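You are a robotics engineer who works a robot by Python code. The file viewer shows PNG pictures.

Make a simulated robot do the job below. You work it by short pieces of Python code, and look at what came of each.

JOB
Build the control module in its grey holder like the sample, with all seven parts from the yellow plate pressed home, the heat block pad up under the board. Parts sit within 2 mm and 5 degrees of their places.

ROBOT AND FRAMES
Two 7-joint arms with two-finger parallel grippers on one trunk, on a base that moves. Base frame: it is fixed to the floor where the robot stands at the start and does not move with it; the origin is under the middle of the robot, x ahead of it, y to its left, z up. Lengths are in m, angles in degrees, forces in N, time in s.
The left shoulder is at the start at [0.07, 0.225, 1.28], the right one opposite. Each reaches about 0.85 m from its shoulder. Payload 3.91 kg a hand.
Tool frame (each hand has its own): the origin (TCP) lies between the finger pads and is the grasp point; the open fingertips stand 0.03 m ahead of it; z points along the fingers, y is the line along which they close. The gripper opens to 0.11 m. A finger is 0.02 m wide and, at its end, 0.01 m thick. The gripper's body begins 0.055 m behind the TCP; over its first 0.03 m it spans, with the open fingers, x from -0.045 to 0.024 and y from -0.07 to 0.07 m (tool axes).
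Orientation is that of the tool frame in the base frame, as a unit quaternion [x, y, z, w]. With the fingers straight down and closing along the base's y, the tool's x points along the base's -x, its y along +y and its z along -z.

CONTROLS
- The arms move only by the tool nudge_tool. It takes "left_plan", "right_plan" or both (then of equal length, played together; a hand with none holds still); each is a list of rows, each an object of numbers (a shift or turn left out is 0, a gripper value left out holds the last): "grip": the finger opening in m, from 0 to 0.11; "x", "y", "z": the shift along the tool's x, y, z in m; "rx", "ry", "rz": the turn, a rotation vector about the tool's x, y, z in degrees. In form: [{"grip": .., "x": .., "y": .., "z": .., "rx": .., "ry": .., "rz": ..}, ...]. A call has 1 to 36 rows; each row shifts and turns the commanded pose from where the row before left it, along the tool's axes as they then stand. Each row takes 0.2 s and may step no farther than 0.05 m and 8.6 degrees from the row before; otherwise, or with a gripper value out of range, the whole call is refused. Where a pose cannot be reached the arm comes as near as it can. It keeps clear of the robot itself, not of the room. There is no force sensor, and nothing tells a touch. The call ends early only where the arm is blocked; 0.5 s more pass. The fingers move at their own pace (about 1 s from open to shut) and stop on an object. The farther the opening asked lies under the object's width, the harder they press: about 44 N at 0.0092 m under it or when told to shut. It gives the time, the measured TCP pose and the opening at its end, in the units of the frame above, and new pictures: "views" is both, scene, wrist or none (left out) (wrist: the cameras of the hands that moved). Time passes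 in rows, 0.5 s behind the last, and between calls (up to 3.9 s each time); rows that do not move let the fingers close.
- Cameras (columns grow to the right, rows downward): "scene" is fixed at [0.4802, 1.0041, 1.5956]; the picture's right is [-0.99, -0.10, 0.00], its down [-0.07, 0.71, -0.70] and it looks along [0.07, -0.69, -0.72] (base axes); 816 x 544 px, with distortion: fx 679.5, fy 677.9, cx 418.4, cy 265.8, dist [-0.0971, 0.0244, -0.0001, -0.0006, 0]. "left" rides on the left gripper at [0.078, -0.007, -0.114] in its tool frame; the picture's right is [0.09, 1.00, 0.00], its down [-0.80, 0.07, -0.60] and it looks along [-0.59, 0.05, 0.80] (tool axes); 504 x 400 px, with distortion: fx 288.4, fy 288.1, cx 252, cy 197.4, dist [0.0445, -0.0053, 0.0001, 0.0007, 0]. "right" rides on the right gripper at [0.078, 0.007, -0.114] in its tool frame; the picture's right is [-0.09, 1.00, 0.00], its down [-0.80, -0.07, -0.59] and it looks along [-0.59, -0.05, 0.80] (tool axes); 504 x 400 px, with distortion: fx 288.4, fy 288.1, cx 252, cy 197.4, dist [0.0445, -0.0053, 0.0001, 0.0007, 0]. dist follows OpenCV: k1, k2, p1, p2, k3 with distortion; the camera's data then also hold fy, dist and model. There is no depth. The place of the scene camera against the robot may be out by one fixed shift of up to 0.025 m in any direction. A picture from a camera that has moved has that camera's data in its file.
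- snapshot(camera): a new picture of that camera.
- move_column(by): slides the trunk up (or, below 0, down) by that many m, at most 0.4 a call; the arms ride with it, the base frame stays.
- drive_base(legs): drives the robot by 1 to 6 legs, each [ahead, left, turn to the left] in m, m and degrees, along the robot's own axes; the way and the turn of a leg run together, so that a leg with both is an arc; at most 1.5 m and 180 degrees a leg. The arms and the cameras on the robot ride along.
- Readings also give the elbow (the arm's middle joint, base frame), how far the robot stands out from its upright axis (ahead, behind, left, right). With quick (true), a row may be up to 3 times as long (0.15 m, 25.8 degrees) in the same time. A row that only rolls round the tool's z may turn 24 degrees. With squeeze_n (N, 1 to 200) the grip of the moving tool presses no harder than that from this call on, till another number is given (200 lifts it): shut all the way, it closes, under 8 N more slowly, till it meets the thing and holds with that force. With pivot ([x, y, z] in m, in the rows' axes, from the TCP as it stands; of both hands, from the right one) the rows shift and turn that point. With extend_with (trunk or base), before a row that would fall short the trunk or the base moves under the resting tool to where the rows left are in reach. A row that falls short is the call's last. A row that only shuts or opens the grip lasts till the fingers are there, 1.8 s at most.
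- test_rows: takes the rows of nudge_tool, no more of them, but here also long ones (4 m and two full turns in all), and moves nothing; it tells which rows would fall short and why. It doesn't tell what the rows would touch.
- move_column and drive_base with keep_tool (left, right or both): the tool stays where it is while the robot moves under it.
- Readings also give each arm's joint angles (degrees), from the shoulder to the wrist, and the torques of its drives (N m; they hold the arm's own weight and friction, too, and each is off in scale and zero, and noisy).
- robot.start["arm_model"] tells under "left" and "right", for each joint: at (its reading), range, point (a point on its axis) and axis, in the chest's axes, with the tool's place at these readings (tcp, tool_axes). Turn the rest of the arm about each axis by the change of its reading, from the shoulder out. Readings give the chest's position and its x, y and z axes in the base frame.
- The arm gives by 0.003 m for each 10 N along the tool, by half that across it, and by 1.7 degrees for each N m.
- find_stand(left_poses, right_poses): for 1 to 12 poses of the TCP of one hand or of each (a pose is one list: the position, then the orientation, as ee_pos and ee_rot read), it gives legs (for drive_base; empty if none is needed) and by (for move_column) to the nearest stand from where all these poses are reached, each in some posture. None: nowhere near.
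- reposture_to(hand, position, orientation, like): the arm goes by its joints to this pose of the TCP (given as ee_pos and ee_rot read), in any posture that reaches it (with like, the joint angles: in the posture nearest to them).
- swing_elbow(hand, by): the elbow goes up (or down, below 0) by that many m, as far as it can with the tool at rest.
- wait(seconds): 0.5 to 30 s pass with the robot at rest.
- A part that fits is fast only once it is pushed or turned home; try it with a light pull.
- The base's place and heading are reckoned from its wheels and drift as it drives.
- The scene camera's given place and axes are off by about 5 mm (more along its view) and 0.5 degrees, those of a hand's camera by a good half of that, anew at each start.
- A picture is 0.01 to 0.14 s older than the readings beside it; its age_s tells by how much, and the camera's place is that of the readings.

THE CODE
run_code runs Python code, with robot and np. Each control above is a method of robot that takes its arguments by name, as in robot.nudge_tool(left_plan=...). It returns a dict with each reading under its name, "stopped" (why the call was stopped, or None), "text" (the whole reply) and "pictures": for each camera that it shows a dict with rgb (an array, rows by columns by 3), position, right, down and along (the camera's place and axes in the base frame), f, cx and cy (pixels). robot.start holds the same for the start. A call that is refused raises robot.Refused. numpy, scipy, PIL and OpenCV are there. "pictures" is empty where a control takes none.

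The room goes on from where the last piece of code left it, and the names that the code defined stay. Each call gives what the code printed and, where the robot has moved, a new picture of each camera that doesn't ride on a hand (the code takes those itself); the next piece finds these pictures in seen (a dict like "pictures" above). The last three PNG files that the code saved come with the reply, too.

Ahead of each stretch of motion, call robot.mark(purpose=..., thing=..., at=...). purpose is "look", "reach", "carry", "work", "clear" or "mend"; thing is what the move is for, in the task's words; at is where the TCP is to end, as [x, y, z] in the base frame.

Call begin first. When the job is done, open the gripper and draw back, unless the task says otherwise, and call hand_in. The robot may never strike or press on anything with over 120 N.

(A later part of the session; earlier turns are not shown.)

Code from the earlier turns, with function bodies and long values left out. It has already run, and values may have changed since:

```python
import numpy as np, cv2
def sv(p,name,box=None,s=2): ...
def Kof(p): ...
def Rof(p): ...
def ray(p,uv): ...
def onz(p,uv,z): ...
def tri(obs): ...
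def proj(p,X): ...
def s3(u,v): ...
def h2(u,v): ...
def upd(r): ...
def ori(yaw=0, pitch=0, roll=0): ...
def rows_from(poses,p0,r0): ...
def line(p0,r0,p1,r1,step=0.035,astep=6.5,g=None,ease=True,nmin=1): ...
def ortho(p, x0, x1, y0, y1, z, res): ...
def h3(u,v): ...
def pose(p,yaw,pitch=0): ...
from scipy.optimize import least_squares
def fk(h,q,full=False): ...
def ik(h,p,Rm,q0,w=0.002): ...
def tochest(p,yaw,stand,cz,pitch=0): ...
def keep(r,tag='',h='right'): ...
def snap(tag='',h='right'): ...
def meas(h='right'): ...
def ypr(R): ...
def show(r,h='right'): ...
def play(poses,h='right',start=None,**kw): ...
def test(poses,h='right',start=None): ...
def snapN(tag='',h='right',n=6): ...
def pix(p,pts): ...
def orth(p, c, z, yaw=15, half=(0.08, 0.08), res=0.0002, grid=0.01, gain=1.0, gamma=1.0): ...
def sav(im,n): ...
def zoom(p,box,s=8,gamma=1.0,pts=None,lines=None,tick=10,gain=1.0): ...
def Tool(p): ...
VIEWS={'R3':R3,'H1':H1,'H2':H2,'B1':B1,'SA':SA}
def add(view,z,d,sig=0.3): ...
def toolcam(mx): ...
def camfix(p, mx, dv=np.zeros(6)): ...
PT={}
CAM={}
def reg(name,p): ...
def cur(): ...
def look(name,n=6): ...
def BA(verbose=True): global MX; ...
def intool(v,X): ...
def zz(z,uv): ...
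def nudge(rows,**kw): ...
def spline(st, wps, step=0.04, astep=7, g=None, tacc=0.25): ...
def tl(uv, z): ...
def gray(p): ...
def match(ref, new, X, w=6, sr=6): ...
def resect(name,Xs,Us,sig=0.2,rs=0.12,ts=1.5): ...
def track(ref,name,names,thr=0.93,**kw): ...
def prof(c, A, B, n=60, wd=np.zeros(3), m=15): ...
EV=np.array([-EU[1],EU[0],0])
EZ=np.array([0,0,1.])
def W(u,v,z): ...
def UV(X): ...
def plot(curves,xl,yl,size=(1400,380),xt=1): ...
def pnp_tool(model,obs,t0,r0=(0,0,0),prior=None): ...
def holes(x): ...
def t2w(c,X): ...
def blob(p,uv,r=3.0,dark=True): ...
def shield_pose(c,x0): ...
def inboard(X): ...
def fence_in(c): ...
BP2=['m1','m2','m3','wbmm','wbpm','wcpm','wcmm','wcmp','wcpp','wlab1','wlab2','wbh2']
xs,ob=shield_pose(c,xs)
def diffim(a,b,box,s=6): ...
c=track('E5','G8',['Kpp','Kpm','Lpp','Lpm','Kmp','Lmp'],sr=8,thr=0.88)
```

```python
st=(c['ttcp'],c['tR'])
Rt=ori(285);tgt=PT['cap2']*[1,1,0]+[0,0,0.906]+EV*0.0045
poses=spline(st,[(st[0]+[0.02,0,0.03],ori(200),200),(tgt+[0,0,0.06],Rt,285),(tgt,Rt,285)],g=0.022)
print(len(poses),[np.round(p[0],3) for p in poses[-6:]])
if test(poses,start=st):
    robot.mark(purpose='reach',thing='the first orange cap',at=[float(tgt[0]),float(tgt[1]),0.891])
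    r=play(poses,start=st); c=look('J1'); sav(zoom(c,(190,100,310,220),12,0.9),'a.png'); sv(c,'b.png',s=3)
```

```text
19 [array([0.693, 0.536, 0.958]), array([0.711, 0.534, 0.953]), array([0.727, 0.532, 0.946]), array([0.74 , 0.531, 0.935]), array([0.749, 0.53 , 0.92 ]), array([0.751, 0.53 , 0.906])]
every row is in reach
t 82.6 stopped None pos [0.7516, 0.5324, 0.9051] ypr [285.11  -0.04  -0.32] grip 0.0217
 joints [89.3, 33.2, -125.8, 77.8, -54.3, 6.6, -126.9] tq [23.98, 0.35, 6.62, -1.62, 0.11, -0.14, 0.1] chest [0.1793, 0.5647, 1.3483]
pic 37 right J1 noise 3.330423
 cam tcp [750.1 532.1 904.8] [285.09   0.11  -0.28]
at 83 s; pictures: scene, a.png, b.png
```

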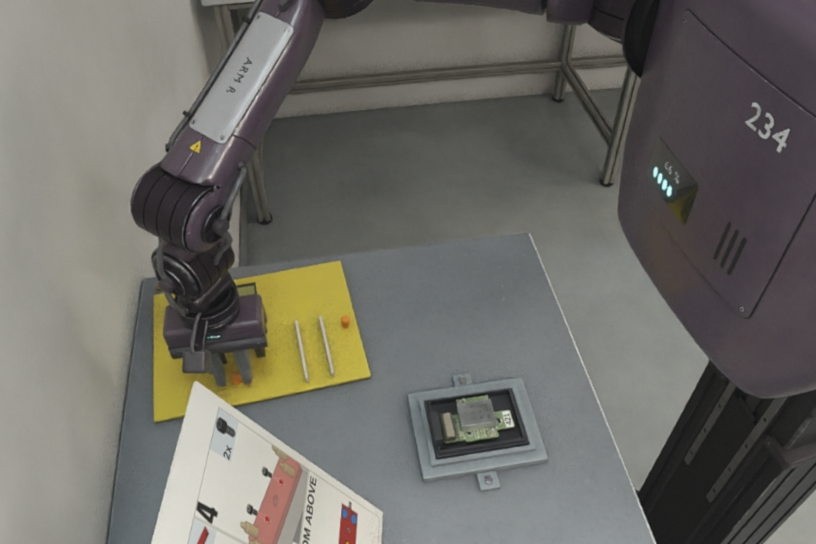

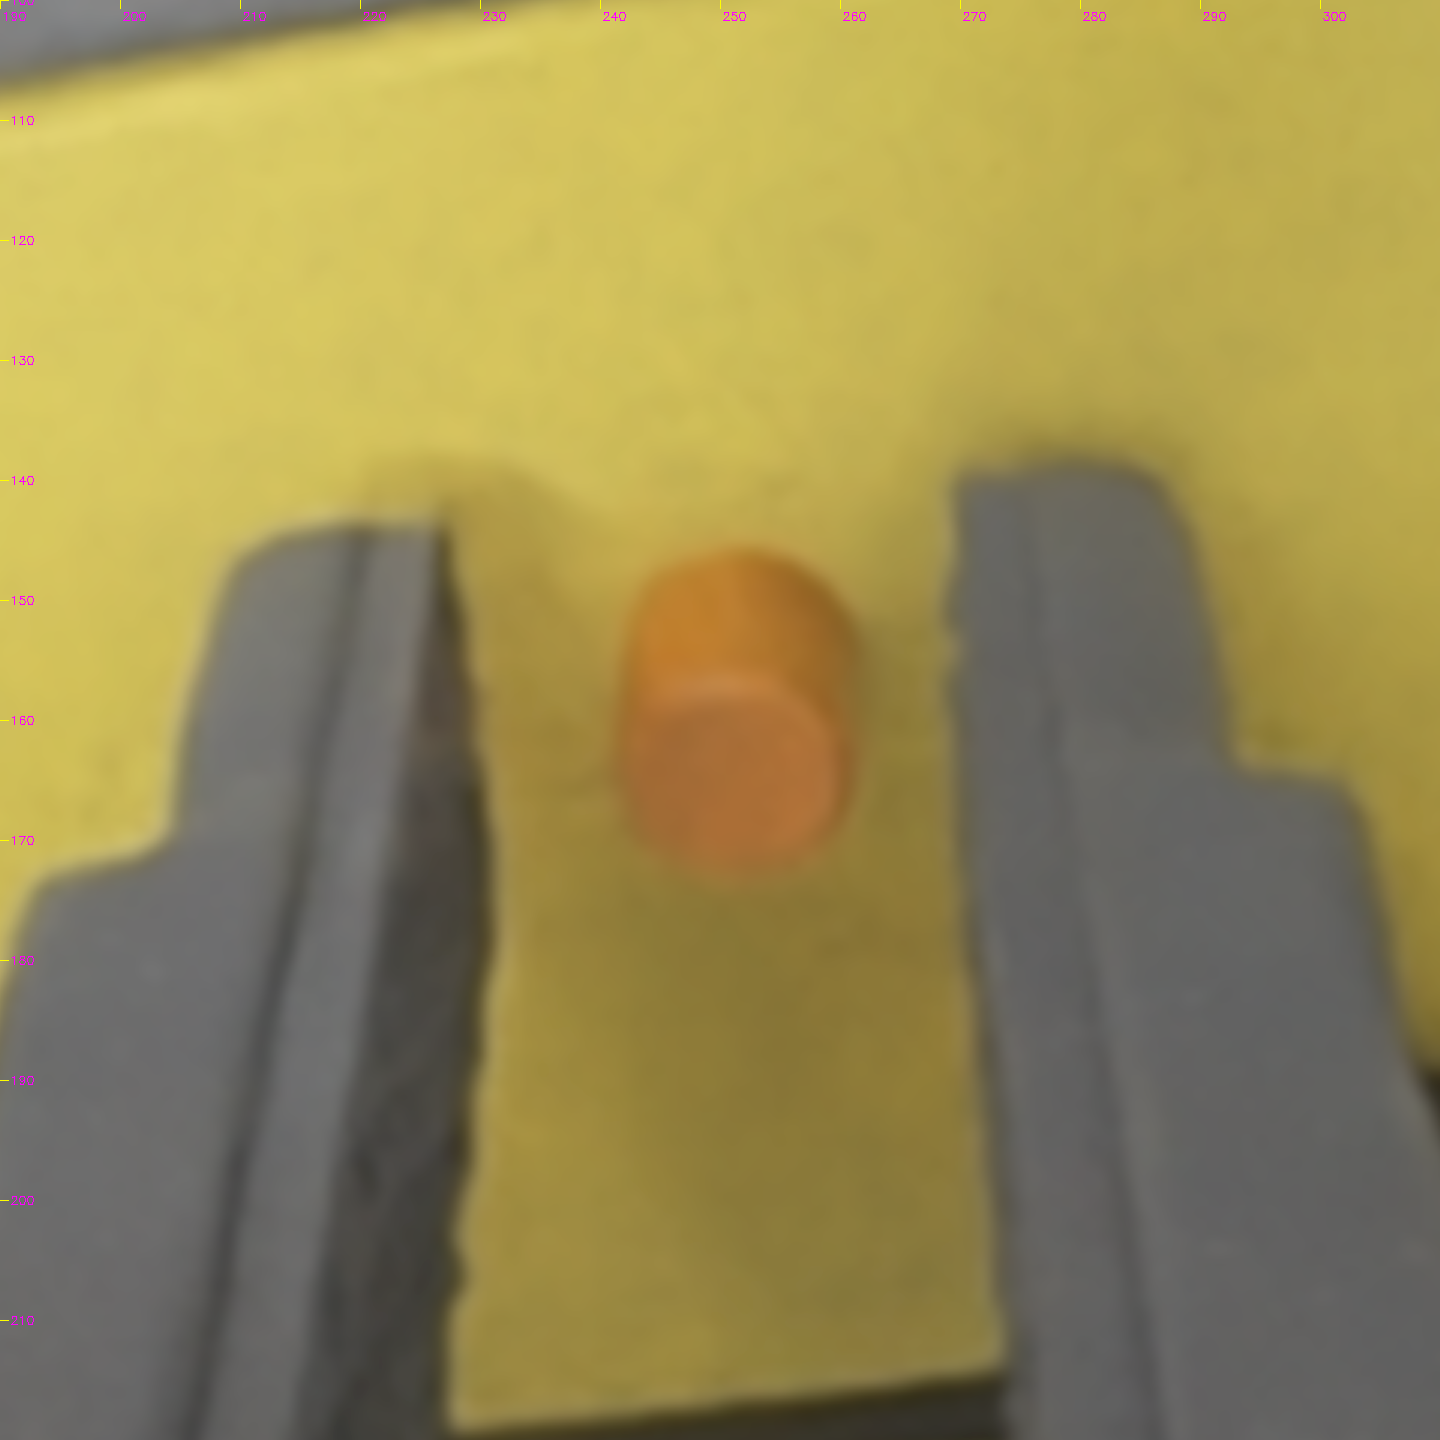

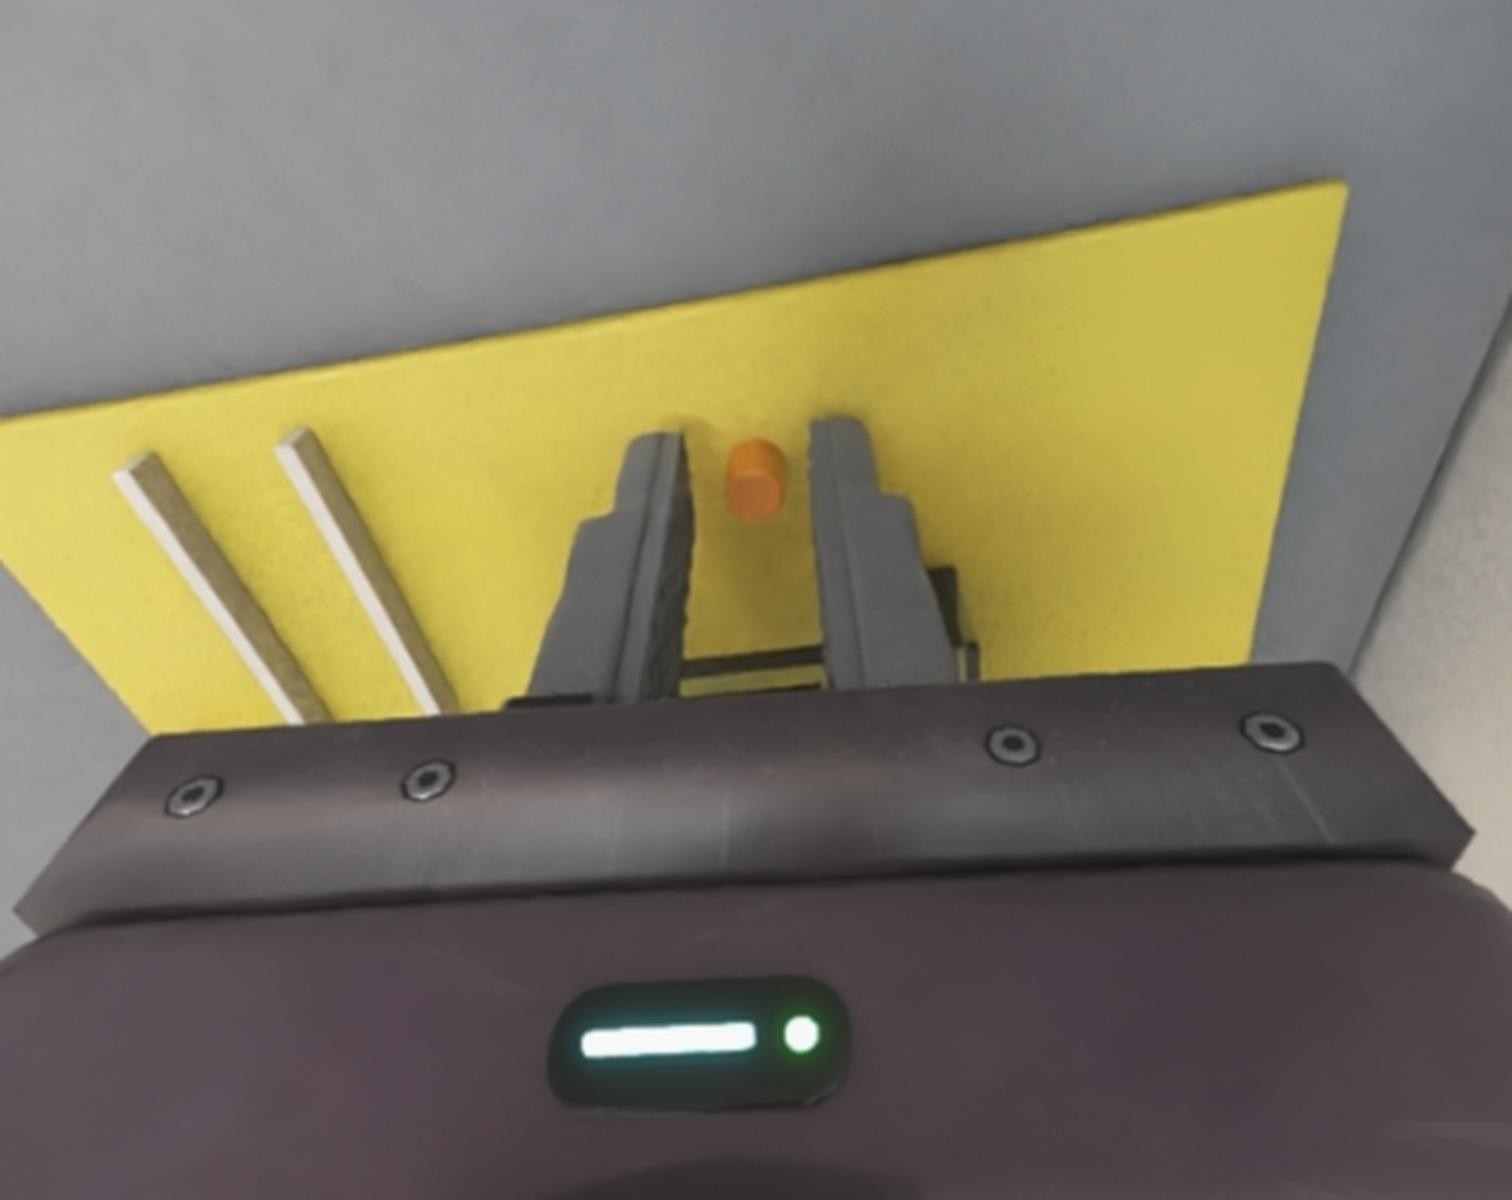

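```python
from scipy.spatial import ConvexHull
def cap_contour(p,uv,rad=22,thr=0.79,nonfinger=True):
    s=6;g=np.arange(-rad*s,rad*s+1)/s;U,V=np.meshgrid(uv[0]+g,uv[1]+g)
    I=cv2.remap(p['rgb'].astype('f4'),U.astype('f4'),V.astype('f4'),cv2.INTER_CUBIC)
    q=I[...,1]/np.maximum(I[...,0],1);m=(q<thr).astype('u1')
    n,lab=cv2.connectedComponents(m);k=lab[rad*s,rad*s]
    cs,_=cv2.findContours((lab==k).astype('u1'),cv2.RETR_EXTERNAL,cv2.CHAIN_APPROX_NONE);C=max(cs,key=len)[::4,0]
    if nonfinger:
        gy=((I[...,0]-I[...,2])<0.12*I[...,0]).astype('u1');gy=cv2.dilate(gy,np.ones((25,25),'u1'));C=C[gy[C[:,1],C[:,0]]==0]
    return np.c_[uv[0]+g[C[:,0]],uv[1]+g[C[:,1]]]
TH=np.linspace(0,2*np.pi,48,endpoint=False)
def cyl_hull(cam,top,axis,R,H):
    e1=np.cross(axis,[0,1,0]);e1/=np.linalg.norm(e1);e2=np.cross(axis,e1)
    ring=R*(np.outer(np.cos(TH),e1)+np.outer(np.sin(TH),e2));X=np.vstack([top+ring,top+ring+axis*H])
    uv=np.array(pix(cam,X)).T;h=ConvexHull(uv);return h.equations,uv[h.vertices]
def sdist(eq,C): return (C@eq[:,:2].T+eq[:,2]).max(1)
# view poses for J1, F2 from the plate's fixed features
c=track('B2','J1',['rail1','rail2'],thr=0.8,sr=8) if 0 else CAM['J1']
add('J1',(-1/3,-1/3,3),dict(Y2=(1349,184,.8),rail1=(123,470,.6),rail2=(286,443,.6),cap2=(755,493,.4)))
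BA(False)
vs=['B1','B2','F1','J1','SA'];CC={v:cap_contour(CAM[v],np.array(pix(CAM[v],PT['cap2']-[0,0,0.002])),rad=22 if v!='SA' else 10) for v in vs}
def f(x): return np.concatenate([sdist(cyl_hull(CAM[v],x[:3]*1e-3,-EZ,x[3]*1e-3,x[4]*1e-3)[0],CC[v])-x[5] for v in vs]+[[x[5]*3]])
s=least_squares(f,np.r_[PT['cap2']*1e3,5.7,12.5,0],loss='soft_l1',f_scale=0.3);print(s.x,np.sqrt(np.mean(s.fun**2)))
CAPX=s.x
ims=[]
for v in vs:
    u=np.array(pix(CAM[v],PT['cap2'])).round();hl=cyl_hull(CAM[v],s.x[:3]*1e-3,-EZ,s.x[3]*1e-3,s.x[4]*1e-3)[1]
    ims.append(zoom(CAM[v],(u[0]-16,u[1]-24,u[0]+16,u[1]+16),9,lines=[np.r_[hl,hl[:1]]],tick=100))
sav(np.hstack(ims),'a.png')
print(intool('J1',s.x[:3]*1e-3)*1e3,CAM['J1']['ttcp'],ypr(CAM['J1']['tR']))
```

```text
mount [-0.02  1.5   0.81 -0.06 -0.09 -0.05] sd [0.38 0.37 0.47 0.11 0.11 0.1 ] cost 139.6 751
[753.0241 524.8712 868.4901   6.2278  14.094   -0.2304] 0.9245032581213154
[-7.8963  0.6486 35.7329] [0.7505 0.5324 0.9042] [285.2086   0.0761  -0.2783]
at 83 s; pictures: a.png
```

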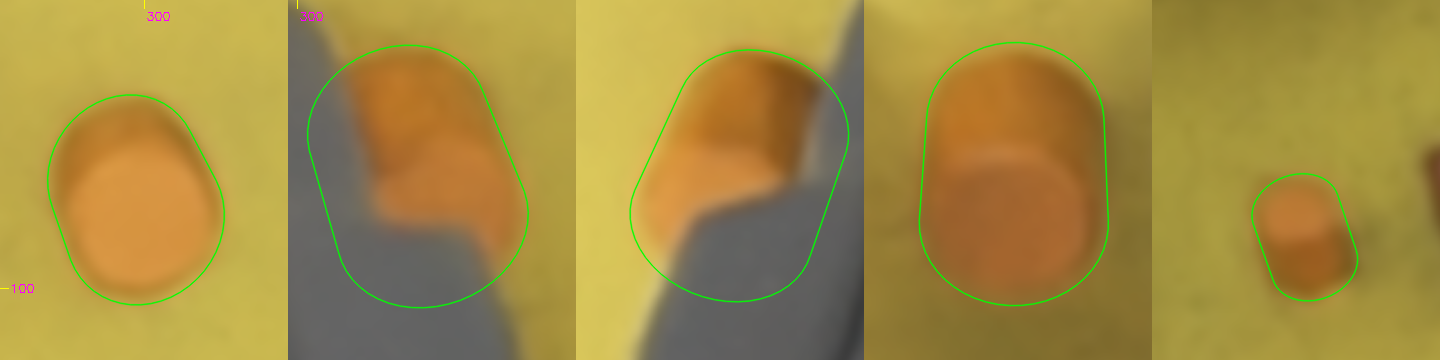

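```python
r=nudge([dict(x=-2.2,y=0.4,z=2,rx=0),dict(x=-1.0,y=0.25,z=4.5),dict(z=4.5),dict(z=2.3),{},dict(grip=0)],squeeze_n=38)
c=look('J2'); sav(zoom(c,(190,100,310,220),12,0.9),'a.png')
```

```text
t 84.7 stopped None pos [0.7511, 0.5296, 0.8918] ypr [284.95   0.19  -0.43] grip 0.0108
 joints [87.7, 32.5, -126.2, 75.9, -53.1, 6.7, -127.5] tq [24.17, -0.15, 6.39, -1.89, -0.1, -0.02, 0.07] chest [0.179, 0.5646, 1.3482]
pic 38 right J2 noise 2.7542048
 cam tcp [751.2 529.2 890.6] [285.     0.18  -0.46]
at 85 s; pictures: scene, a.png
```

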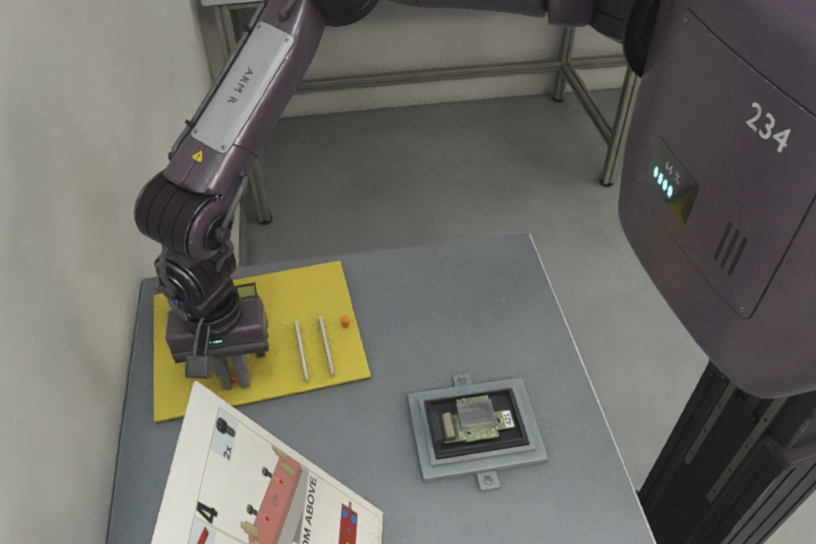

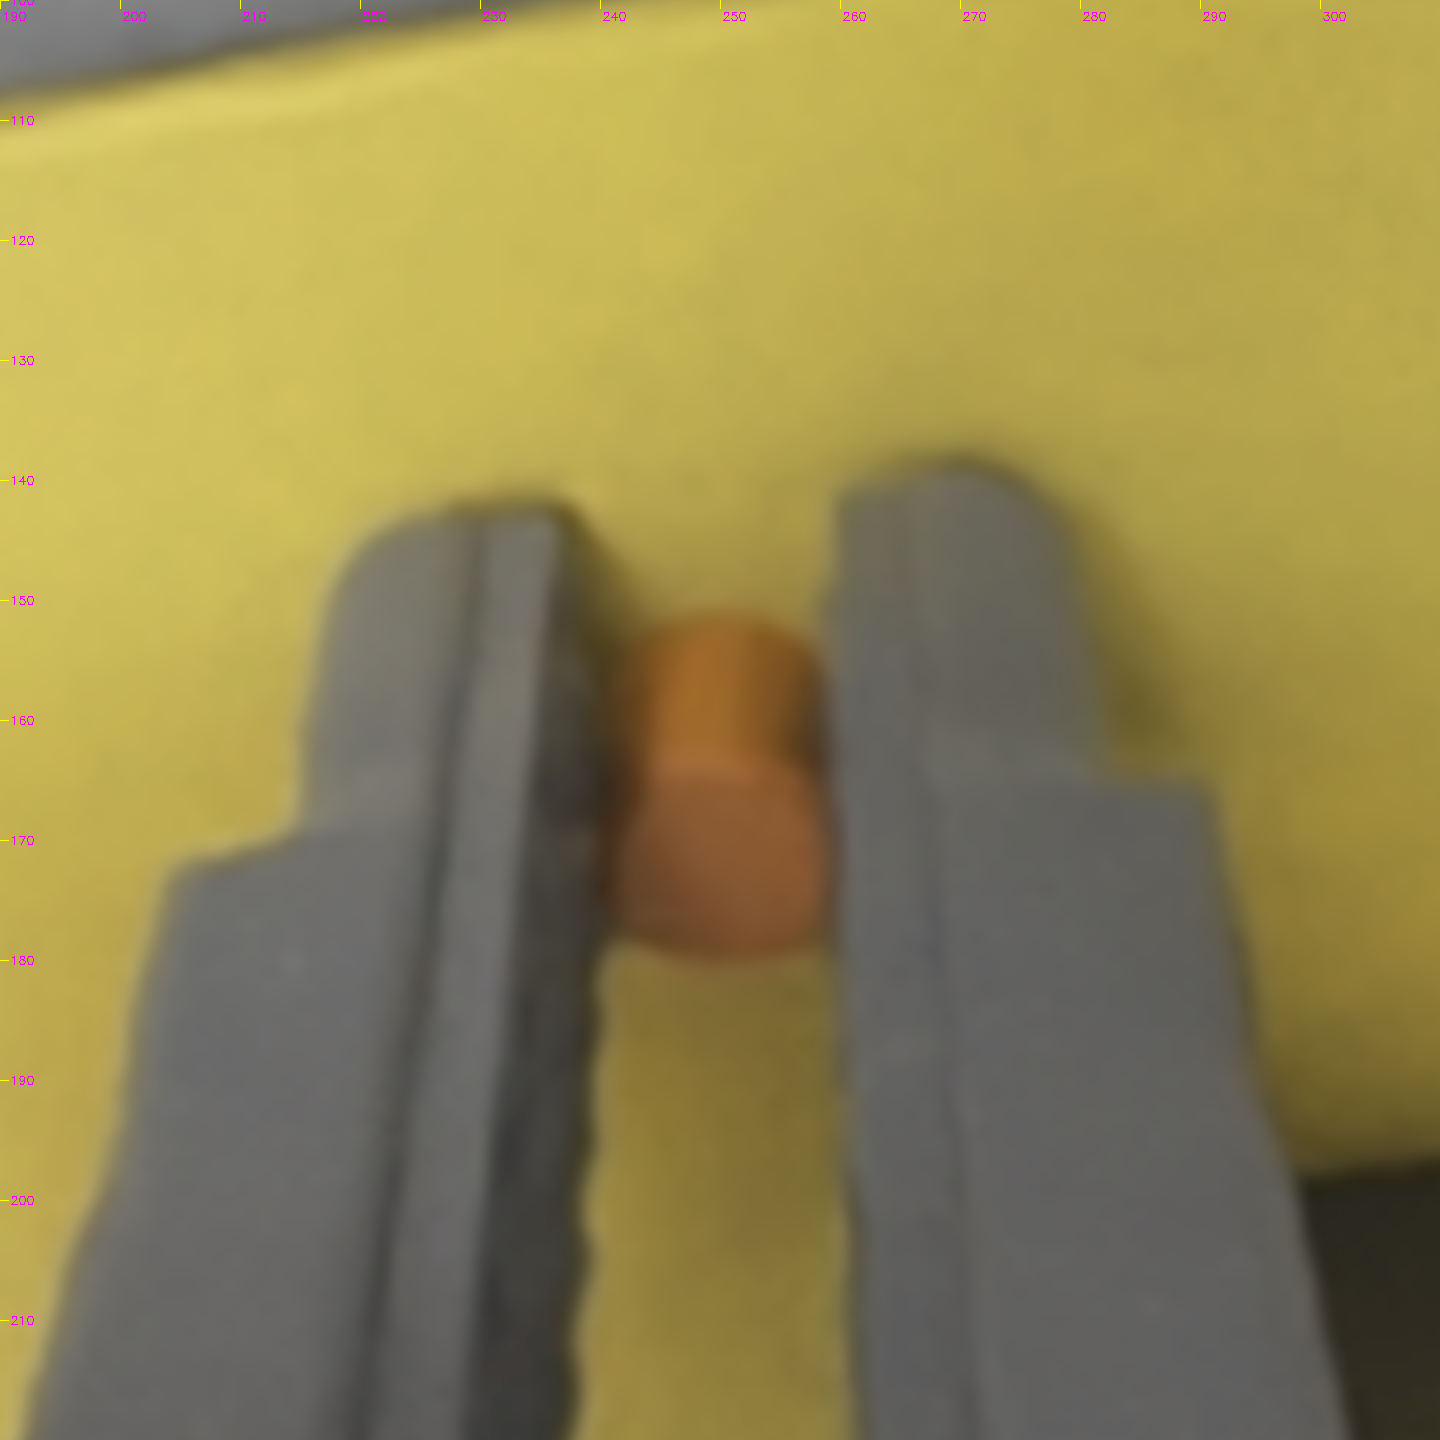

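```python
Zj=(190,100,12)
for z in (21.7,22.7,23.7):
    a=tl(zz(Zj,(715,755)),z);b=tl(zz(Zj,(725,965)),z);print(z,np.round((a+b)/2,2),round(a[0]-b[0],2),[np.round(tl(zz(Zj,(718,612)),z+h)[0]-(a[0]-b[0])/2,2) for h in (12,13,14)])
c1=CAM['J1']
for z in (35,36,37):
    a=tl(zz(Zj,(735,672)),z);b=tl(zz(Zj,(740,882)),z);print(z,np.round((a+b)/2,2),round(a[0]-b[0],2),[np.round(tl(zz(Zj,(738,546)),z+h)[0]-(a[0]-b[0])/2,2) for h in (12,13,14)])
CAPT=np.array([-4.6,0,22.7])
st=cur()
pA=(PT['pinA']+PT['baseA'])/2
Rt=ori(285.1);tgt=np.r_[pA[:2],0.932]-Rt.apply([CAPT[0]*1e-3,0,0])
poses=spline(st,[(st[0]+[0,0,0.08],ori(285),285),(tgt+[0,0,0.04],Rt,285.1),(tgt,Rt,285.1)],step=0.04,astep=6.5)
if test(poses,start=st):
    robot.mark(purpose='carry',thing='the first orange cap',at=[float(tgt[0]),float(tgt[1]),0.913])
    r=play(poses,start=st); c=look('K1'); sav(zoom(c,(130,60,390,240),5.7,0.7),'a.png'); sav(zoom(c,(200,110,300,200),14,0.8),'b.png')
```

```text
21.7 [-4.09 -0.   21.7 ] 11.15 [np.float64(-3.24), np.float64(-3.76), np.float64(-4.27)]
22.7 [-4.7  -0.06 22.7 ] 11.23 [np.float64(-3.8), np.float64(-4.31), np.float64(-4.83)]
23.7 [-5.31 -0.13 23.7 ] 11.31 [np.float64(-4.35), np.float64(-4.87), np.float64(-5.38)]
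35 [-7.51  0.45 35.  ] 11.82 [np.float64(-6.81), np.float64(-7.31), np.float64(-7.8)]
36 [-8.09  0.4  36.  ] 11.9 [np.float64(-7.35), np.float64(-7.84), np.float64(-8.33)]
37 [-8.67  0.34 37.  ] 11.98 [np.float64(-7.88), np.float64(-8.37), np.float64(-8.86)]
every row is in reach
t 87.9 stopped None pos [0.421, 0.5825, 0.9311] ypr [285.37  -0.05   0.25] grip 0.0108
 joints [84.1, 19.9, -121.0, 128.0, -66.2, -24.7, -69.7] tq [15.75, 0.24, 5.85, 4.61, 0.09, -0.13, 0.02] chest [0.1775, 0.5655, 1.3442]
pic 39 right K1 noise 1.6649164
 cam tcp [419.3 582.1 931.7] [285.52  -0.11   0.21]
at 88 s; pictures: scene, a.png, b.png
```

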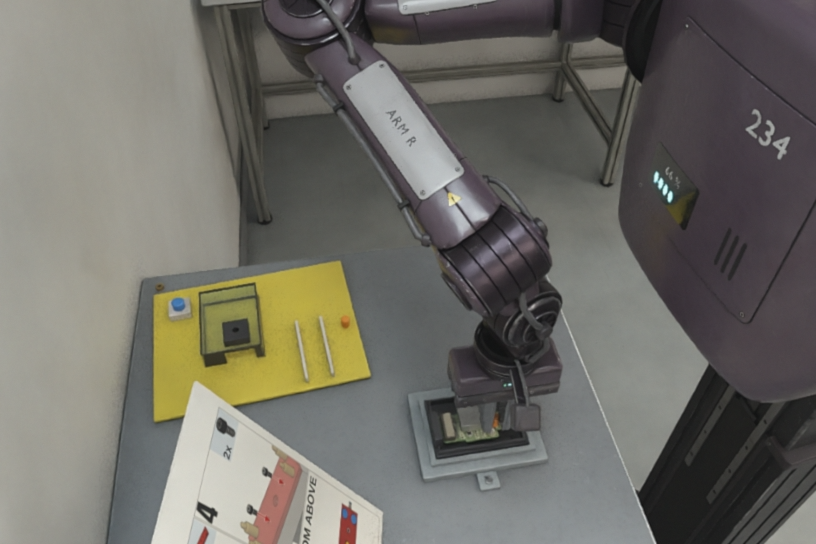

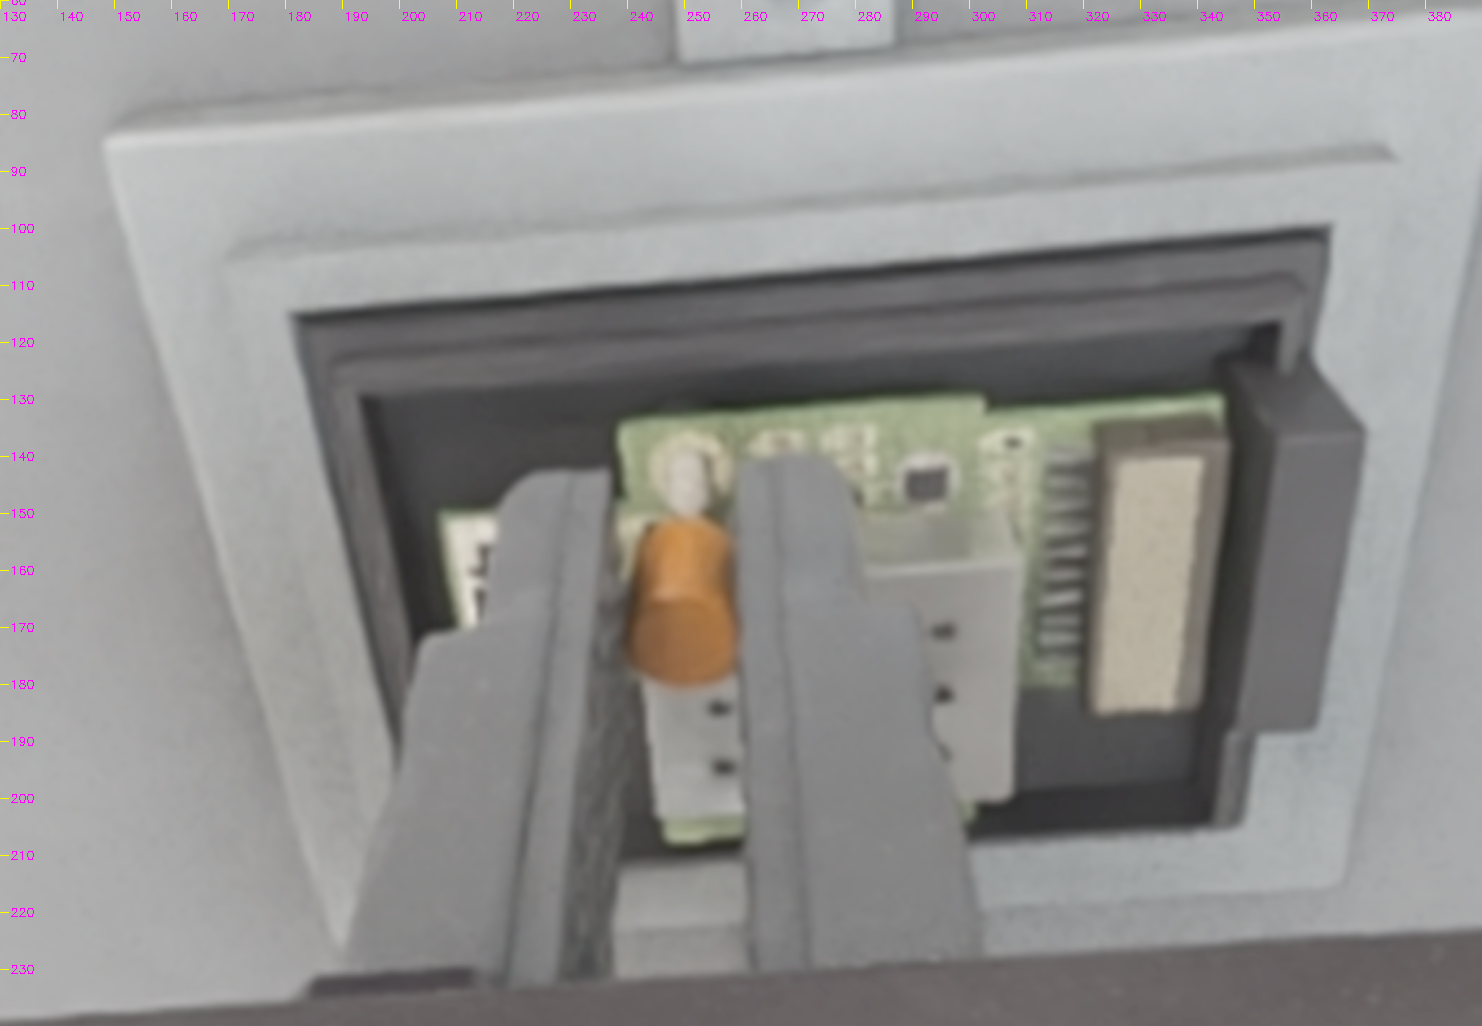

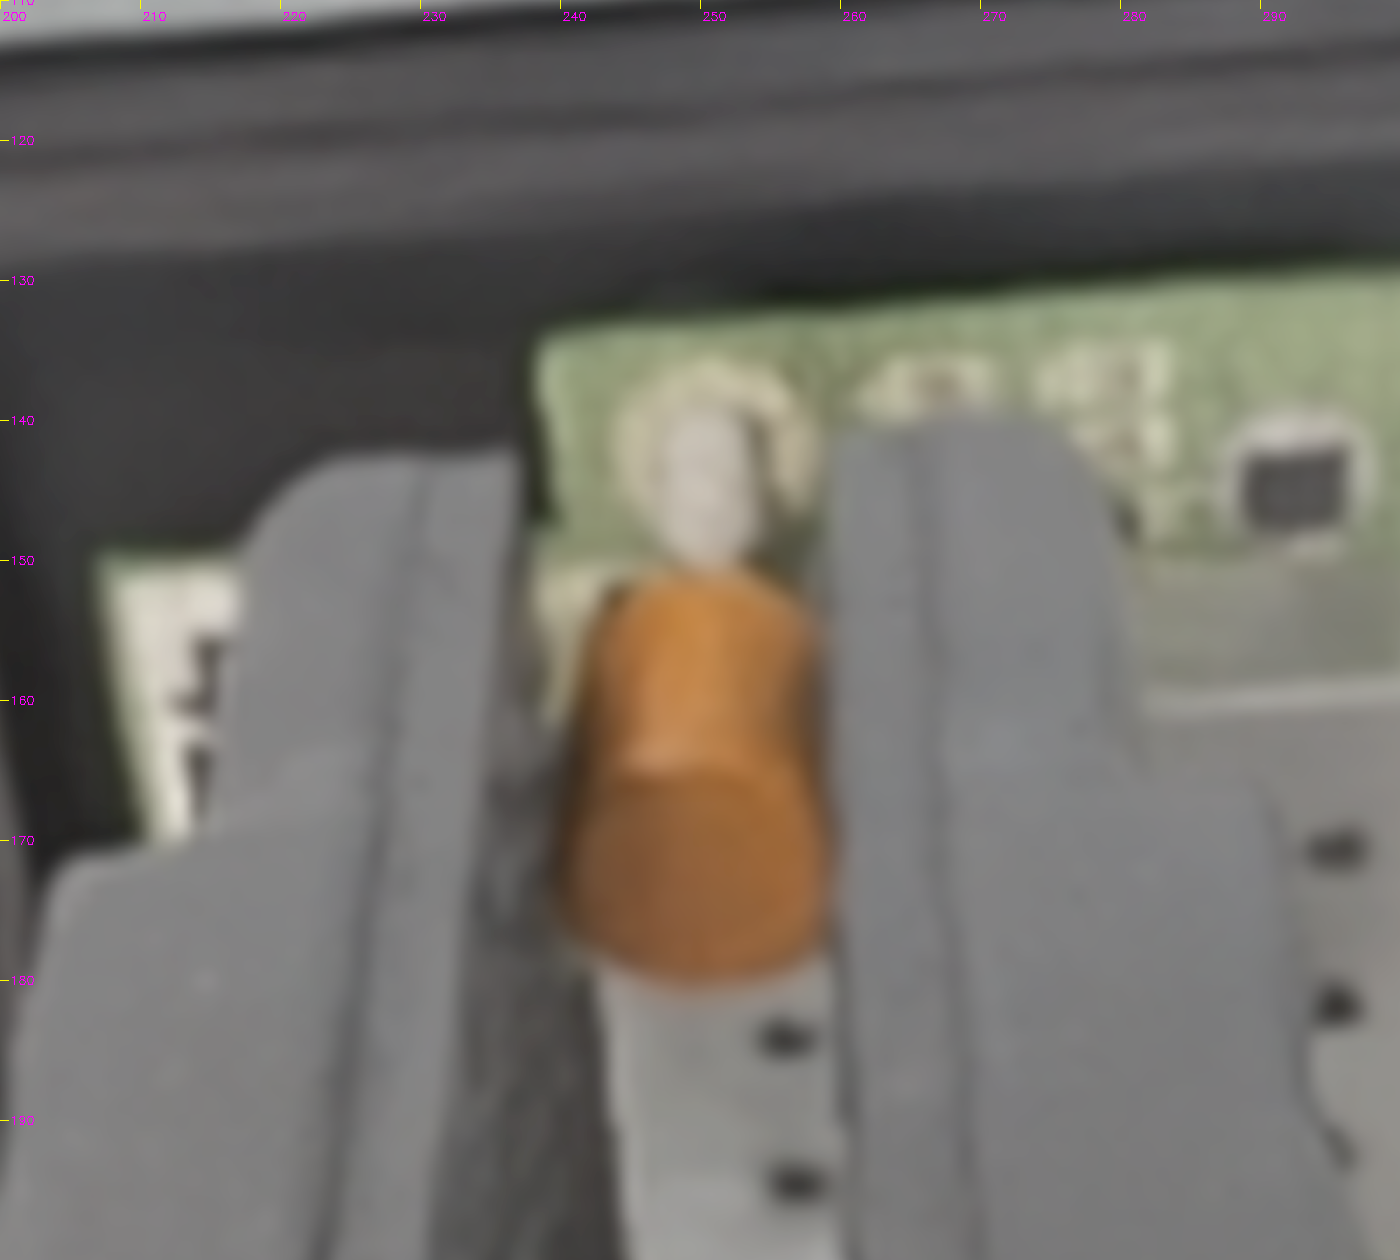

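```python
Zk=(130,60,5.7);Zk2=(200,110,14)
man=dict(Lmp=(359,397),Lpp=(1282,319),Kmp=(1279,433),Kpp=(1367,430),Kpm=(1317,728),Omp=(288,313),Opp=(1334,223),Lpm=(1214,826))
c=resect('K1',[PT[k] for k in man],[zz(Zk,v) for v in man.values()],sig=0.4)
print('pinA model',intool(c,PT['pinA'])*1e3,intool(c,PT['baseA'])*1e3)
zb=intool(c,W(-12.5,23.5,877.2))[2]*1e3
print('ring',tl(zz(Zk2,(716,452)),zb),'pin base',tl(zz(Zk2,(706,450)),zb),'tip',tl(zz(Zk2,(710,530)),zb-6))
for k,uv in dict(wbpm=(984,395),wcpm=(1206,457),wcpp=(1119,459),wcmp=(1097,711),wcmm=(1176,709)).items(): print(k,np.round(UV(PT[k]),1),np.round(UV(onz(c,zz(Zk,uv),PT[k][2])),1))
a=tl(zz(Zk2,(690,752)),22.7);b=tl(zz(Zk2,(700,992)),22.7);print((a+b)/2,a[0]-b[0],tl(zz(Zk2,(710,568)),36.2)[0]-(a[0]-b[0])/2)
print('shield edge',tl(zz(Zk,(900,568)),zb-10.2),tl(zz(Zk,(1020,560)),zb-10.2))
```

```text
K1 tcp [420.43 582.18 931.86] [285.45  -0.15   0.29] n 8 rms 0.37
pinA model [-3.1455 -0.0056 48.7064] [-2.4288  0.3632 57.6022]
ring [-2.4274  0.6467 54.6509] pin base [-2.2899  0.2049 54.6509] tip [-3.2651  0.3279 48.6509]
wbpm [ 20.8  28.9 877.2] [ 20.4  29.7 877.2]
wcpm [ 42.3  24.4 886.3] [ 42.1  24.8 886.3]
wcpp [ 33.5  24.4 886.3] [ 33.2  25.3 886.3]
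wcmp [ 33.8  -7.1 886.3] [ 32.9  -6.4 886.3]
wcmm [ 42.3  -6.9 886.3] [ 42.   -6.9 886.3]
[-5.0755 -0.2965 22.7   ] 11.028433392054824 -4.241160790109548
shield edge [-11.2064  22.7356  44.4509] [-11.3799  35.6416  44.4509]
at 88 s; pictures: none, as the robot has not moved
```

```python
PINA=t2w(c,[-2.6,0.25,zb-6])
for k,uv,z in [('a1',(620,424),877.2),('a2',(984,397),877.2),('a3',(927,483),878),('a4',(1012,442),877.7),('a5',(1119,459),886.3),('a6',(1206,457),886.3),('a7',(1097,711),886.3),('a8',(1176,709),886.3),('a9',(440,514),877.2),('a10',(1222,397),877.2),('a11',(1020,560),887.4),('a12',(945,631),887.4),('a13',(943,694),887.4)]:
    PT[k]=onz(c,zz(Zk,uv),z*1e-3)
AP=['a%d'%i for i in range(1,14)]+['Lmp','Lpp','Kmp','Kpp','Kpm']
r=nudge([dict(x=1.2,y=0.2,z=2,rx=0.15),dict(x=0.7,y=0.1,z=4,rx=0.1),dict(z=2.3)])
c=look('K2'); c=track('K1','K2',AP,thr=0.88,sr=8,w=5); print('pin in tool',intool(c,PINA)*1e3)
sav(zoom(c,(200,110,300,200),14,0.8),'b.png')
```

```text
t 89.0 stopped None pos [0.4217, 0.5846, 0.9242] ypr [285.53  -0.05   0.25] grip 0.0108
 joints [83.1, 19.6, -121.7, 126.5, -65.2, -25.5, -71.0] tq [14.43, -0.26, 5.65, 3.91, 0.14, -0.18, 0.02] chest [0.1773, 0.5654, 1.3442]
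pic 40 right K2 noise 2.79333
 cam tcp [422.8 583.7 923.3] [285.63  -0.     0.34]
 unmatched [('a1', 0)]
 K2 tcp [421.61 583.62 923.3 ] [285.43  -0.02   0.31] n 17 rms 0.22
pin in tool [-3.5564 -1.2414 40.094 ]
at 89 s; pictures: scene, b.png
```

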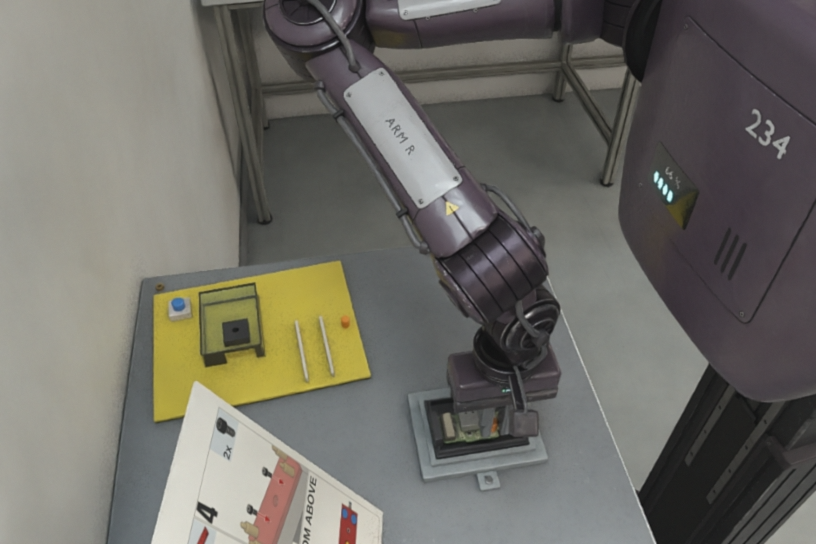

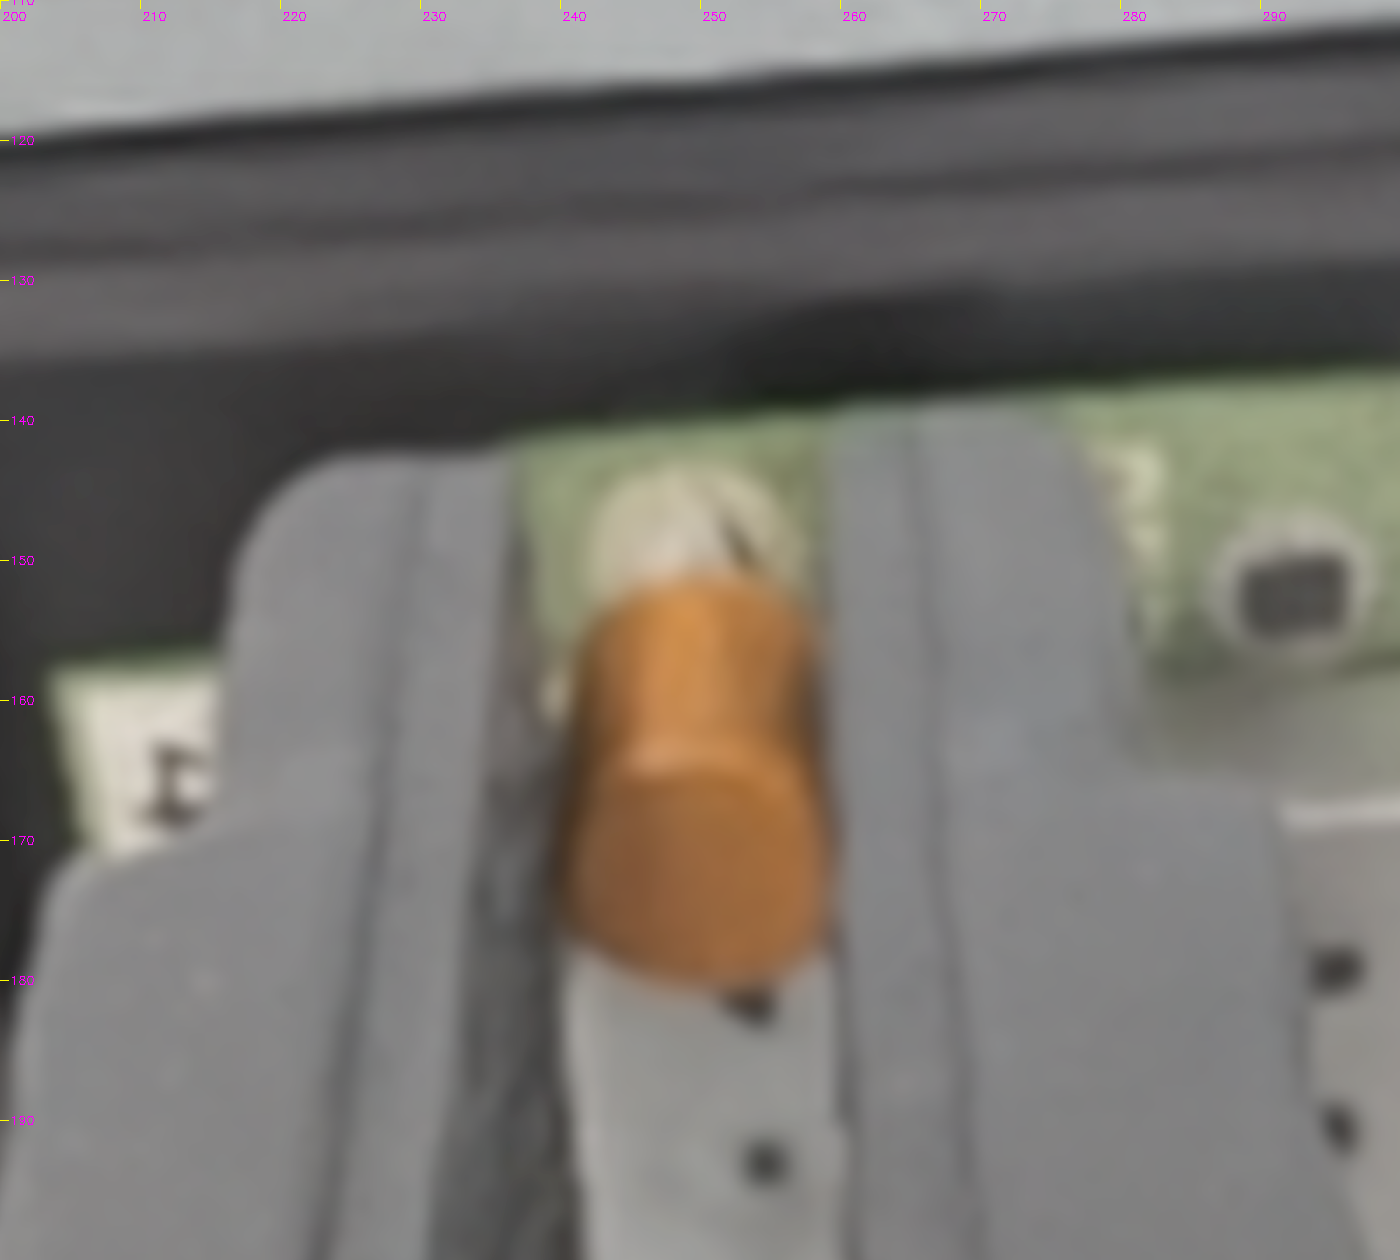

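```python
r=nudge([dict(x=0.9,y=-1.05,z=0.7),{}])
c=look('K3'); c=track('K1','K3',AP,thr=0.88,sr=8,w=5); d=intool(c,PINA)*1e3; print('pin in tool',d)
sav(zoom(c,(200,110,300,200),14,0.8),'b.png')
```

```text
t 89.5 stopped None pos [0.4219, 0.5846, 0.9233] ypr [285.53  -0.05   0.25] grip 0.0108
 joints [82.9, 19.2, -121.7, 126.3, -65.2, -25.6, -70.8] tq [14.74, -0.48, 6.12, 4.04, -0.09, -0.16, 0.09] chest [0.1773, 0.5654, 1.3442]
pic 41 right K3 noise 2.0392182
 cam tcp [420.8 585.8 922.1] [285.57  -0.05   0.27]
 unmatched [('a1', 0.81)]
 K3 tcp [420.12 584.43 922.35] [285.49  -0.07   0.25] n 17 rms 0.19
pin in tool [-4.7659  0.026  39.1484]
at 90 s; pictures: scene, b.png
```

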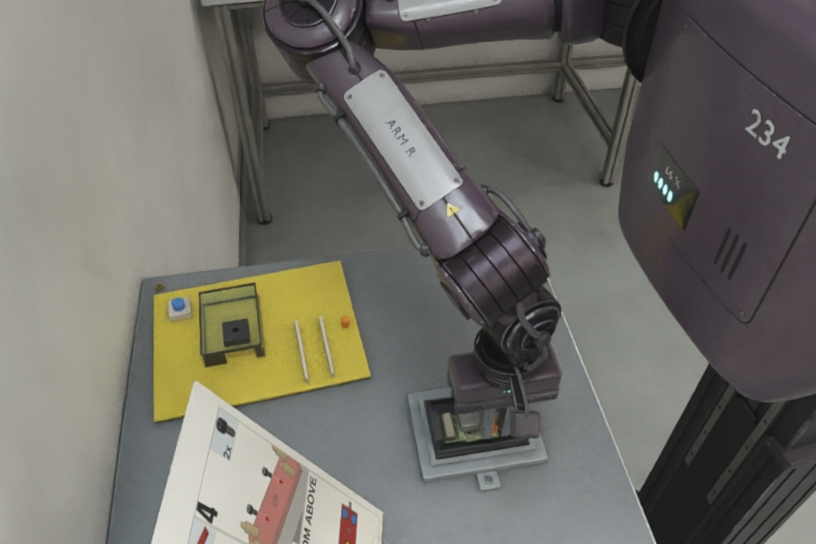

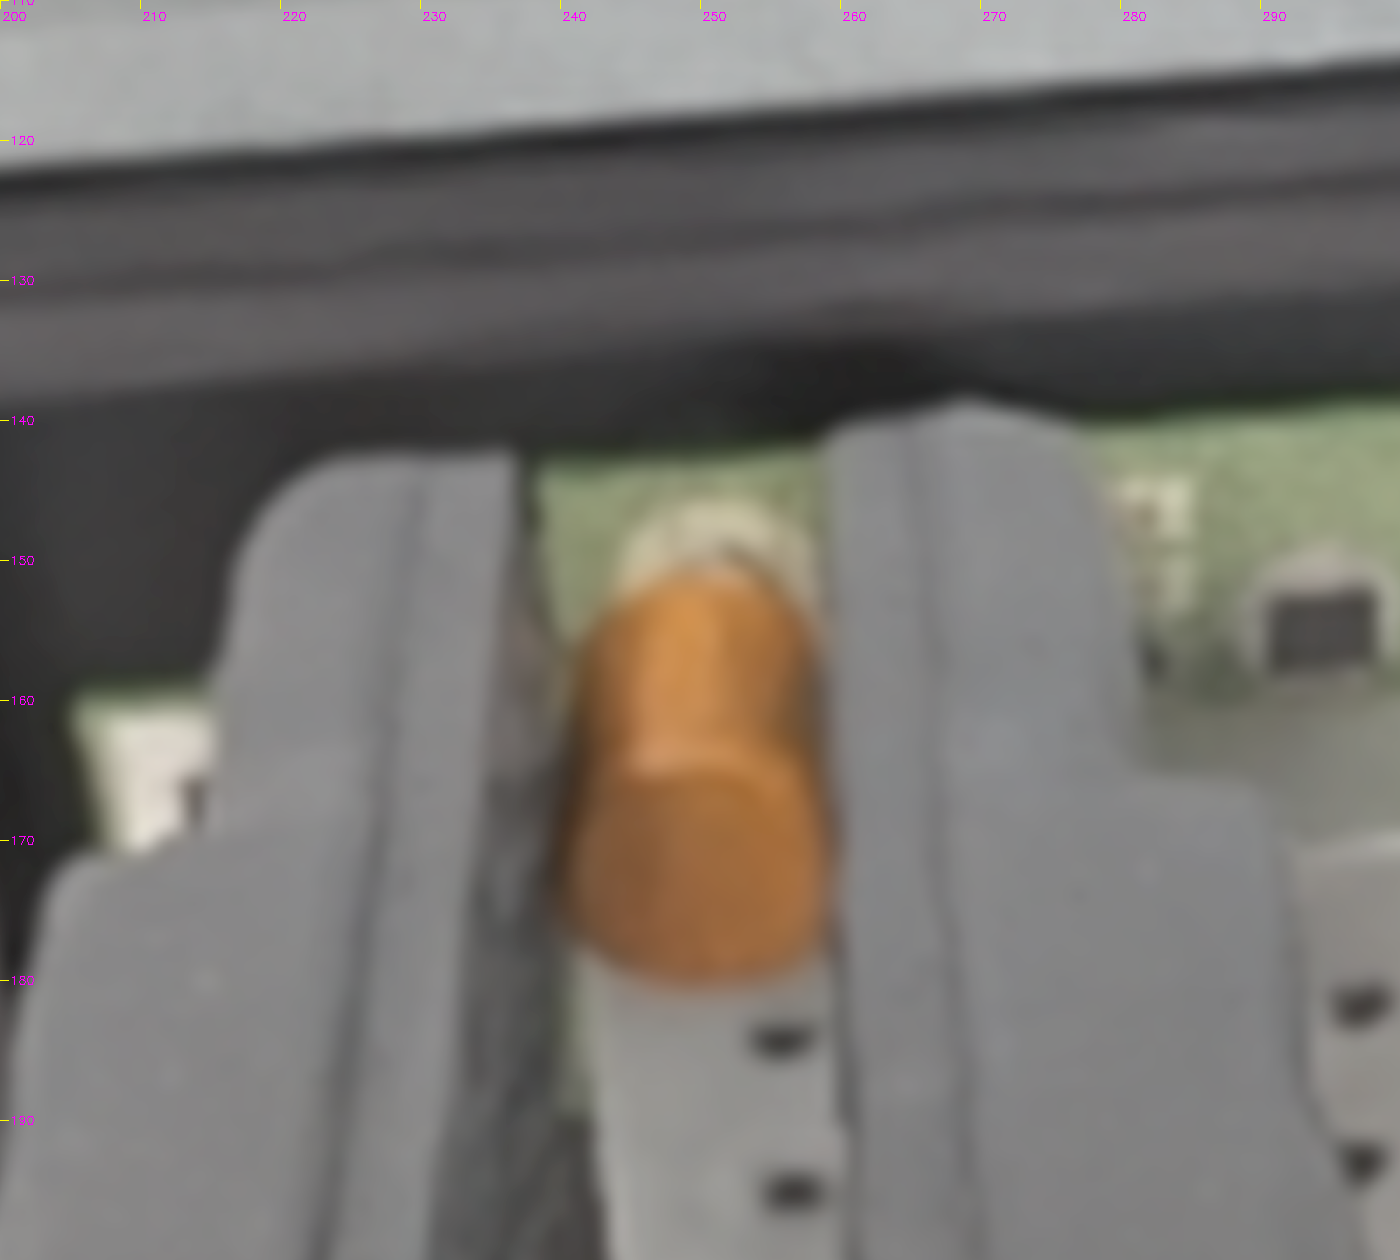

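```python
robot.mark(purpose='work',thing='the first orange cap',at=[0.4202,0.5843,0.913])
r=nudge([dict(x=-0.15,z=1.2),dict(z=1.8),dict(z=2),dict(z=2)])
c=look('K4'); c=track('K3','K4',AP,thr=0.88,sr=8,w=5); d=intool(c,PINA)*1e3; print('pin in tool',d)
sav(zoom(c,(200,110,300,200),14,0.8),'b.png')
```

```text
t 90.6 stopped None pos [0.4189, 0.5853, 0.9163] ypr [285.53  -0.05   0.25] grip 0.0108
 joints [82.0, 19.1, -122.4, 125.4, -64.4, -26.4, -71.7] tq [14.77, -0.06, 5.84, 4.35, 0.16, -0.11, 0.03] chest [0.1774, 0.5654, 1.3442]
pic 42 right K4 noise 1.4590056
 cam tcp [419.9 585.8 915. ] [285.65  -0.06   0.24]
 unmatched [('a1', 0)]
 K4 tcp [420.27 584.05 915.52] [285.49  -0.01   0.32] n 17 rms 0.16
pin in tool [-4.3239 -0.0306 32.3168]
at 91 s; pictures: scene, b.png
```

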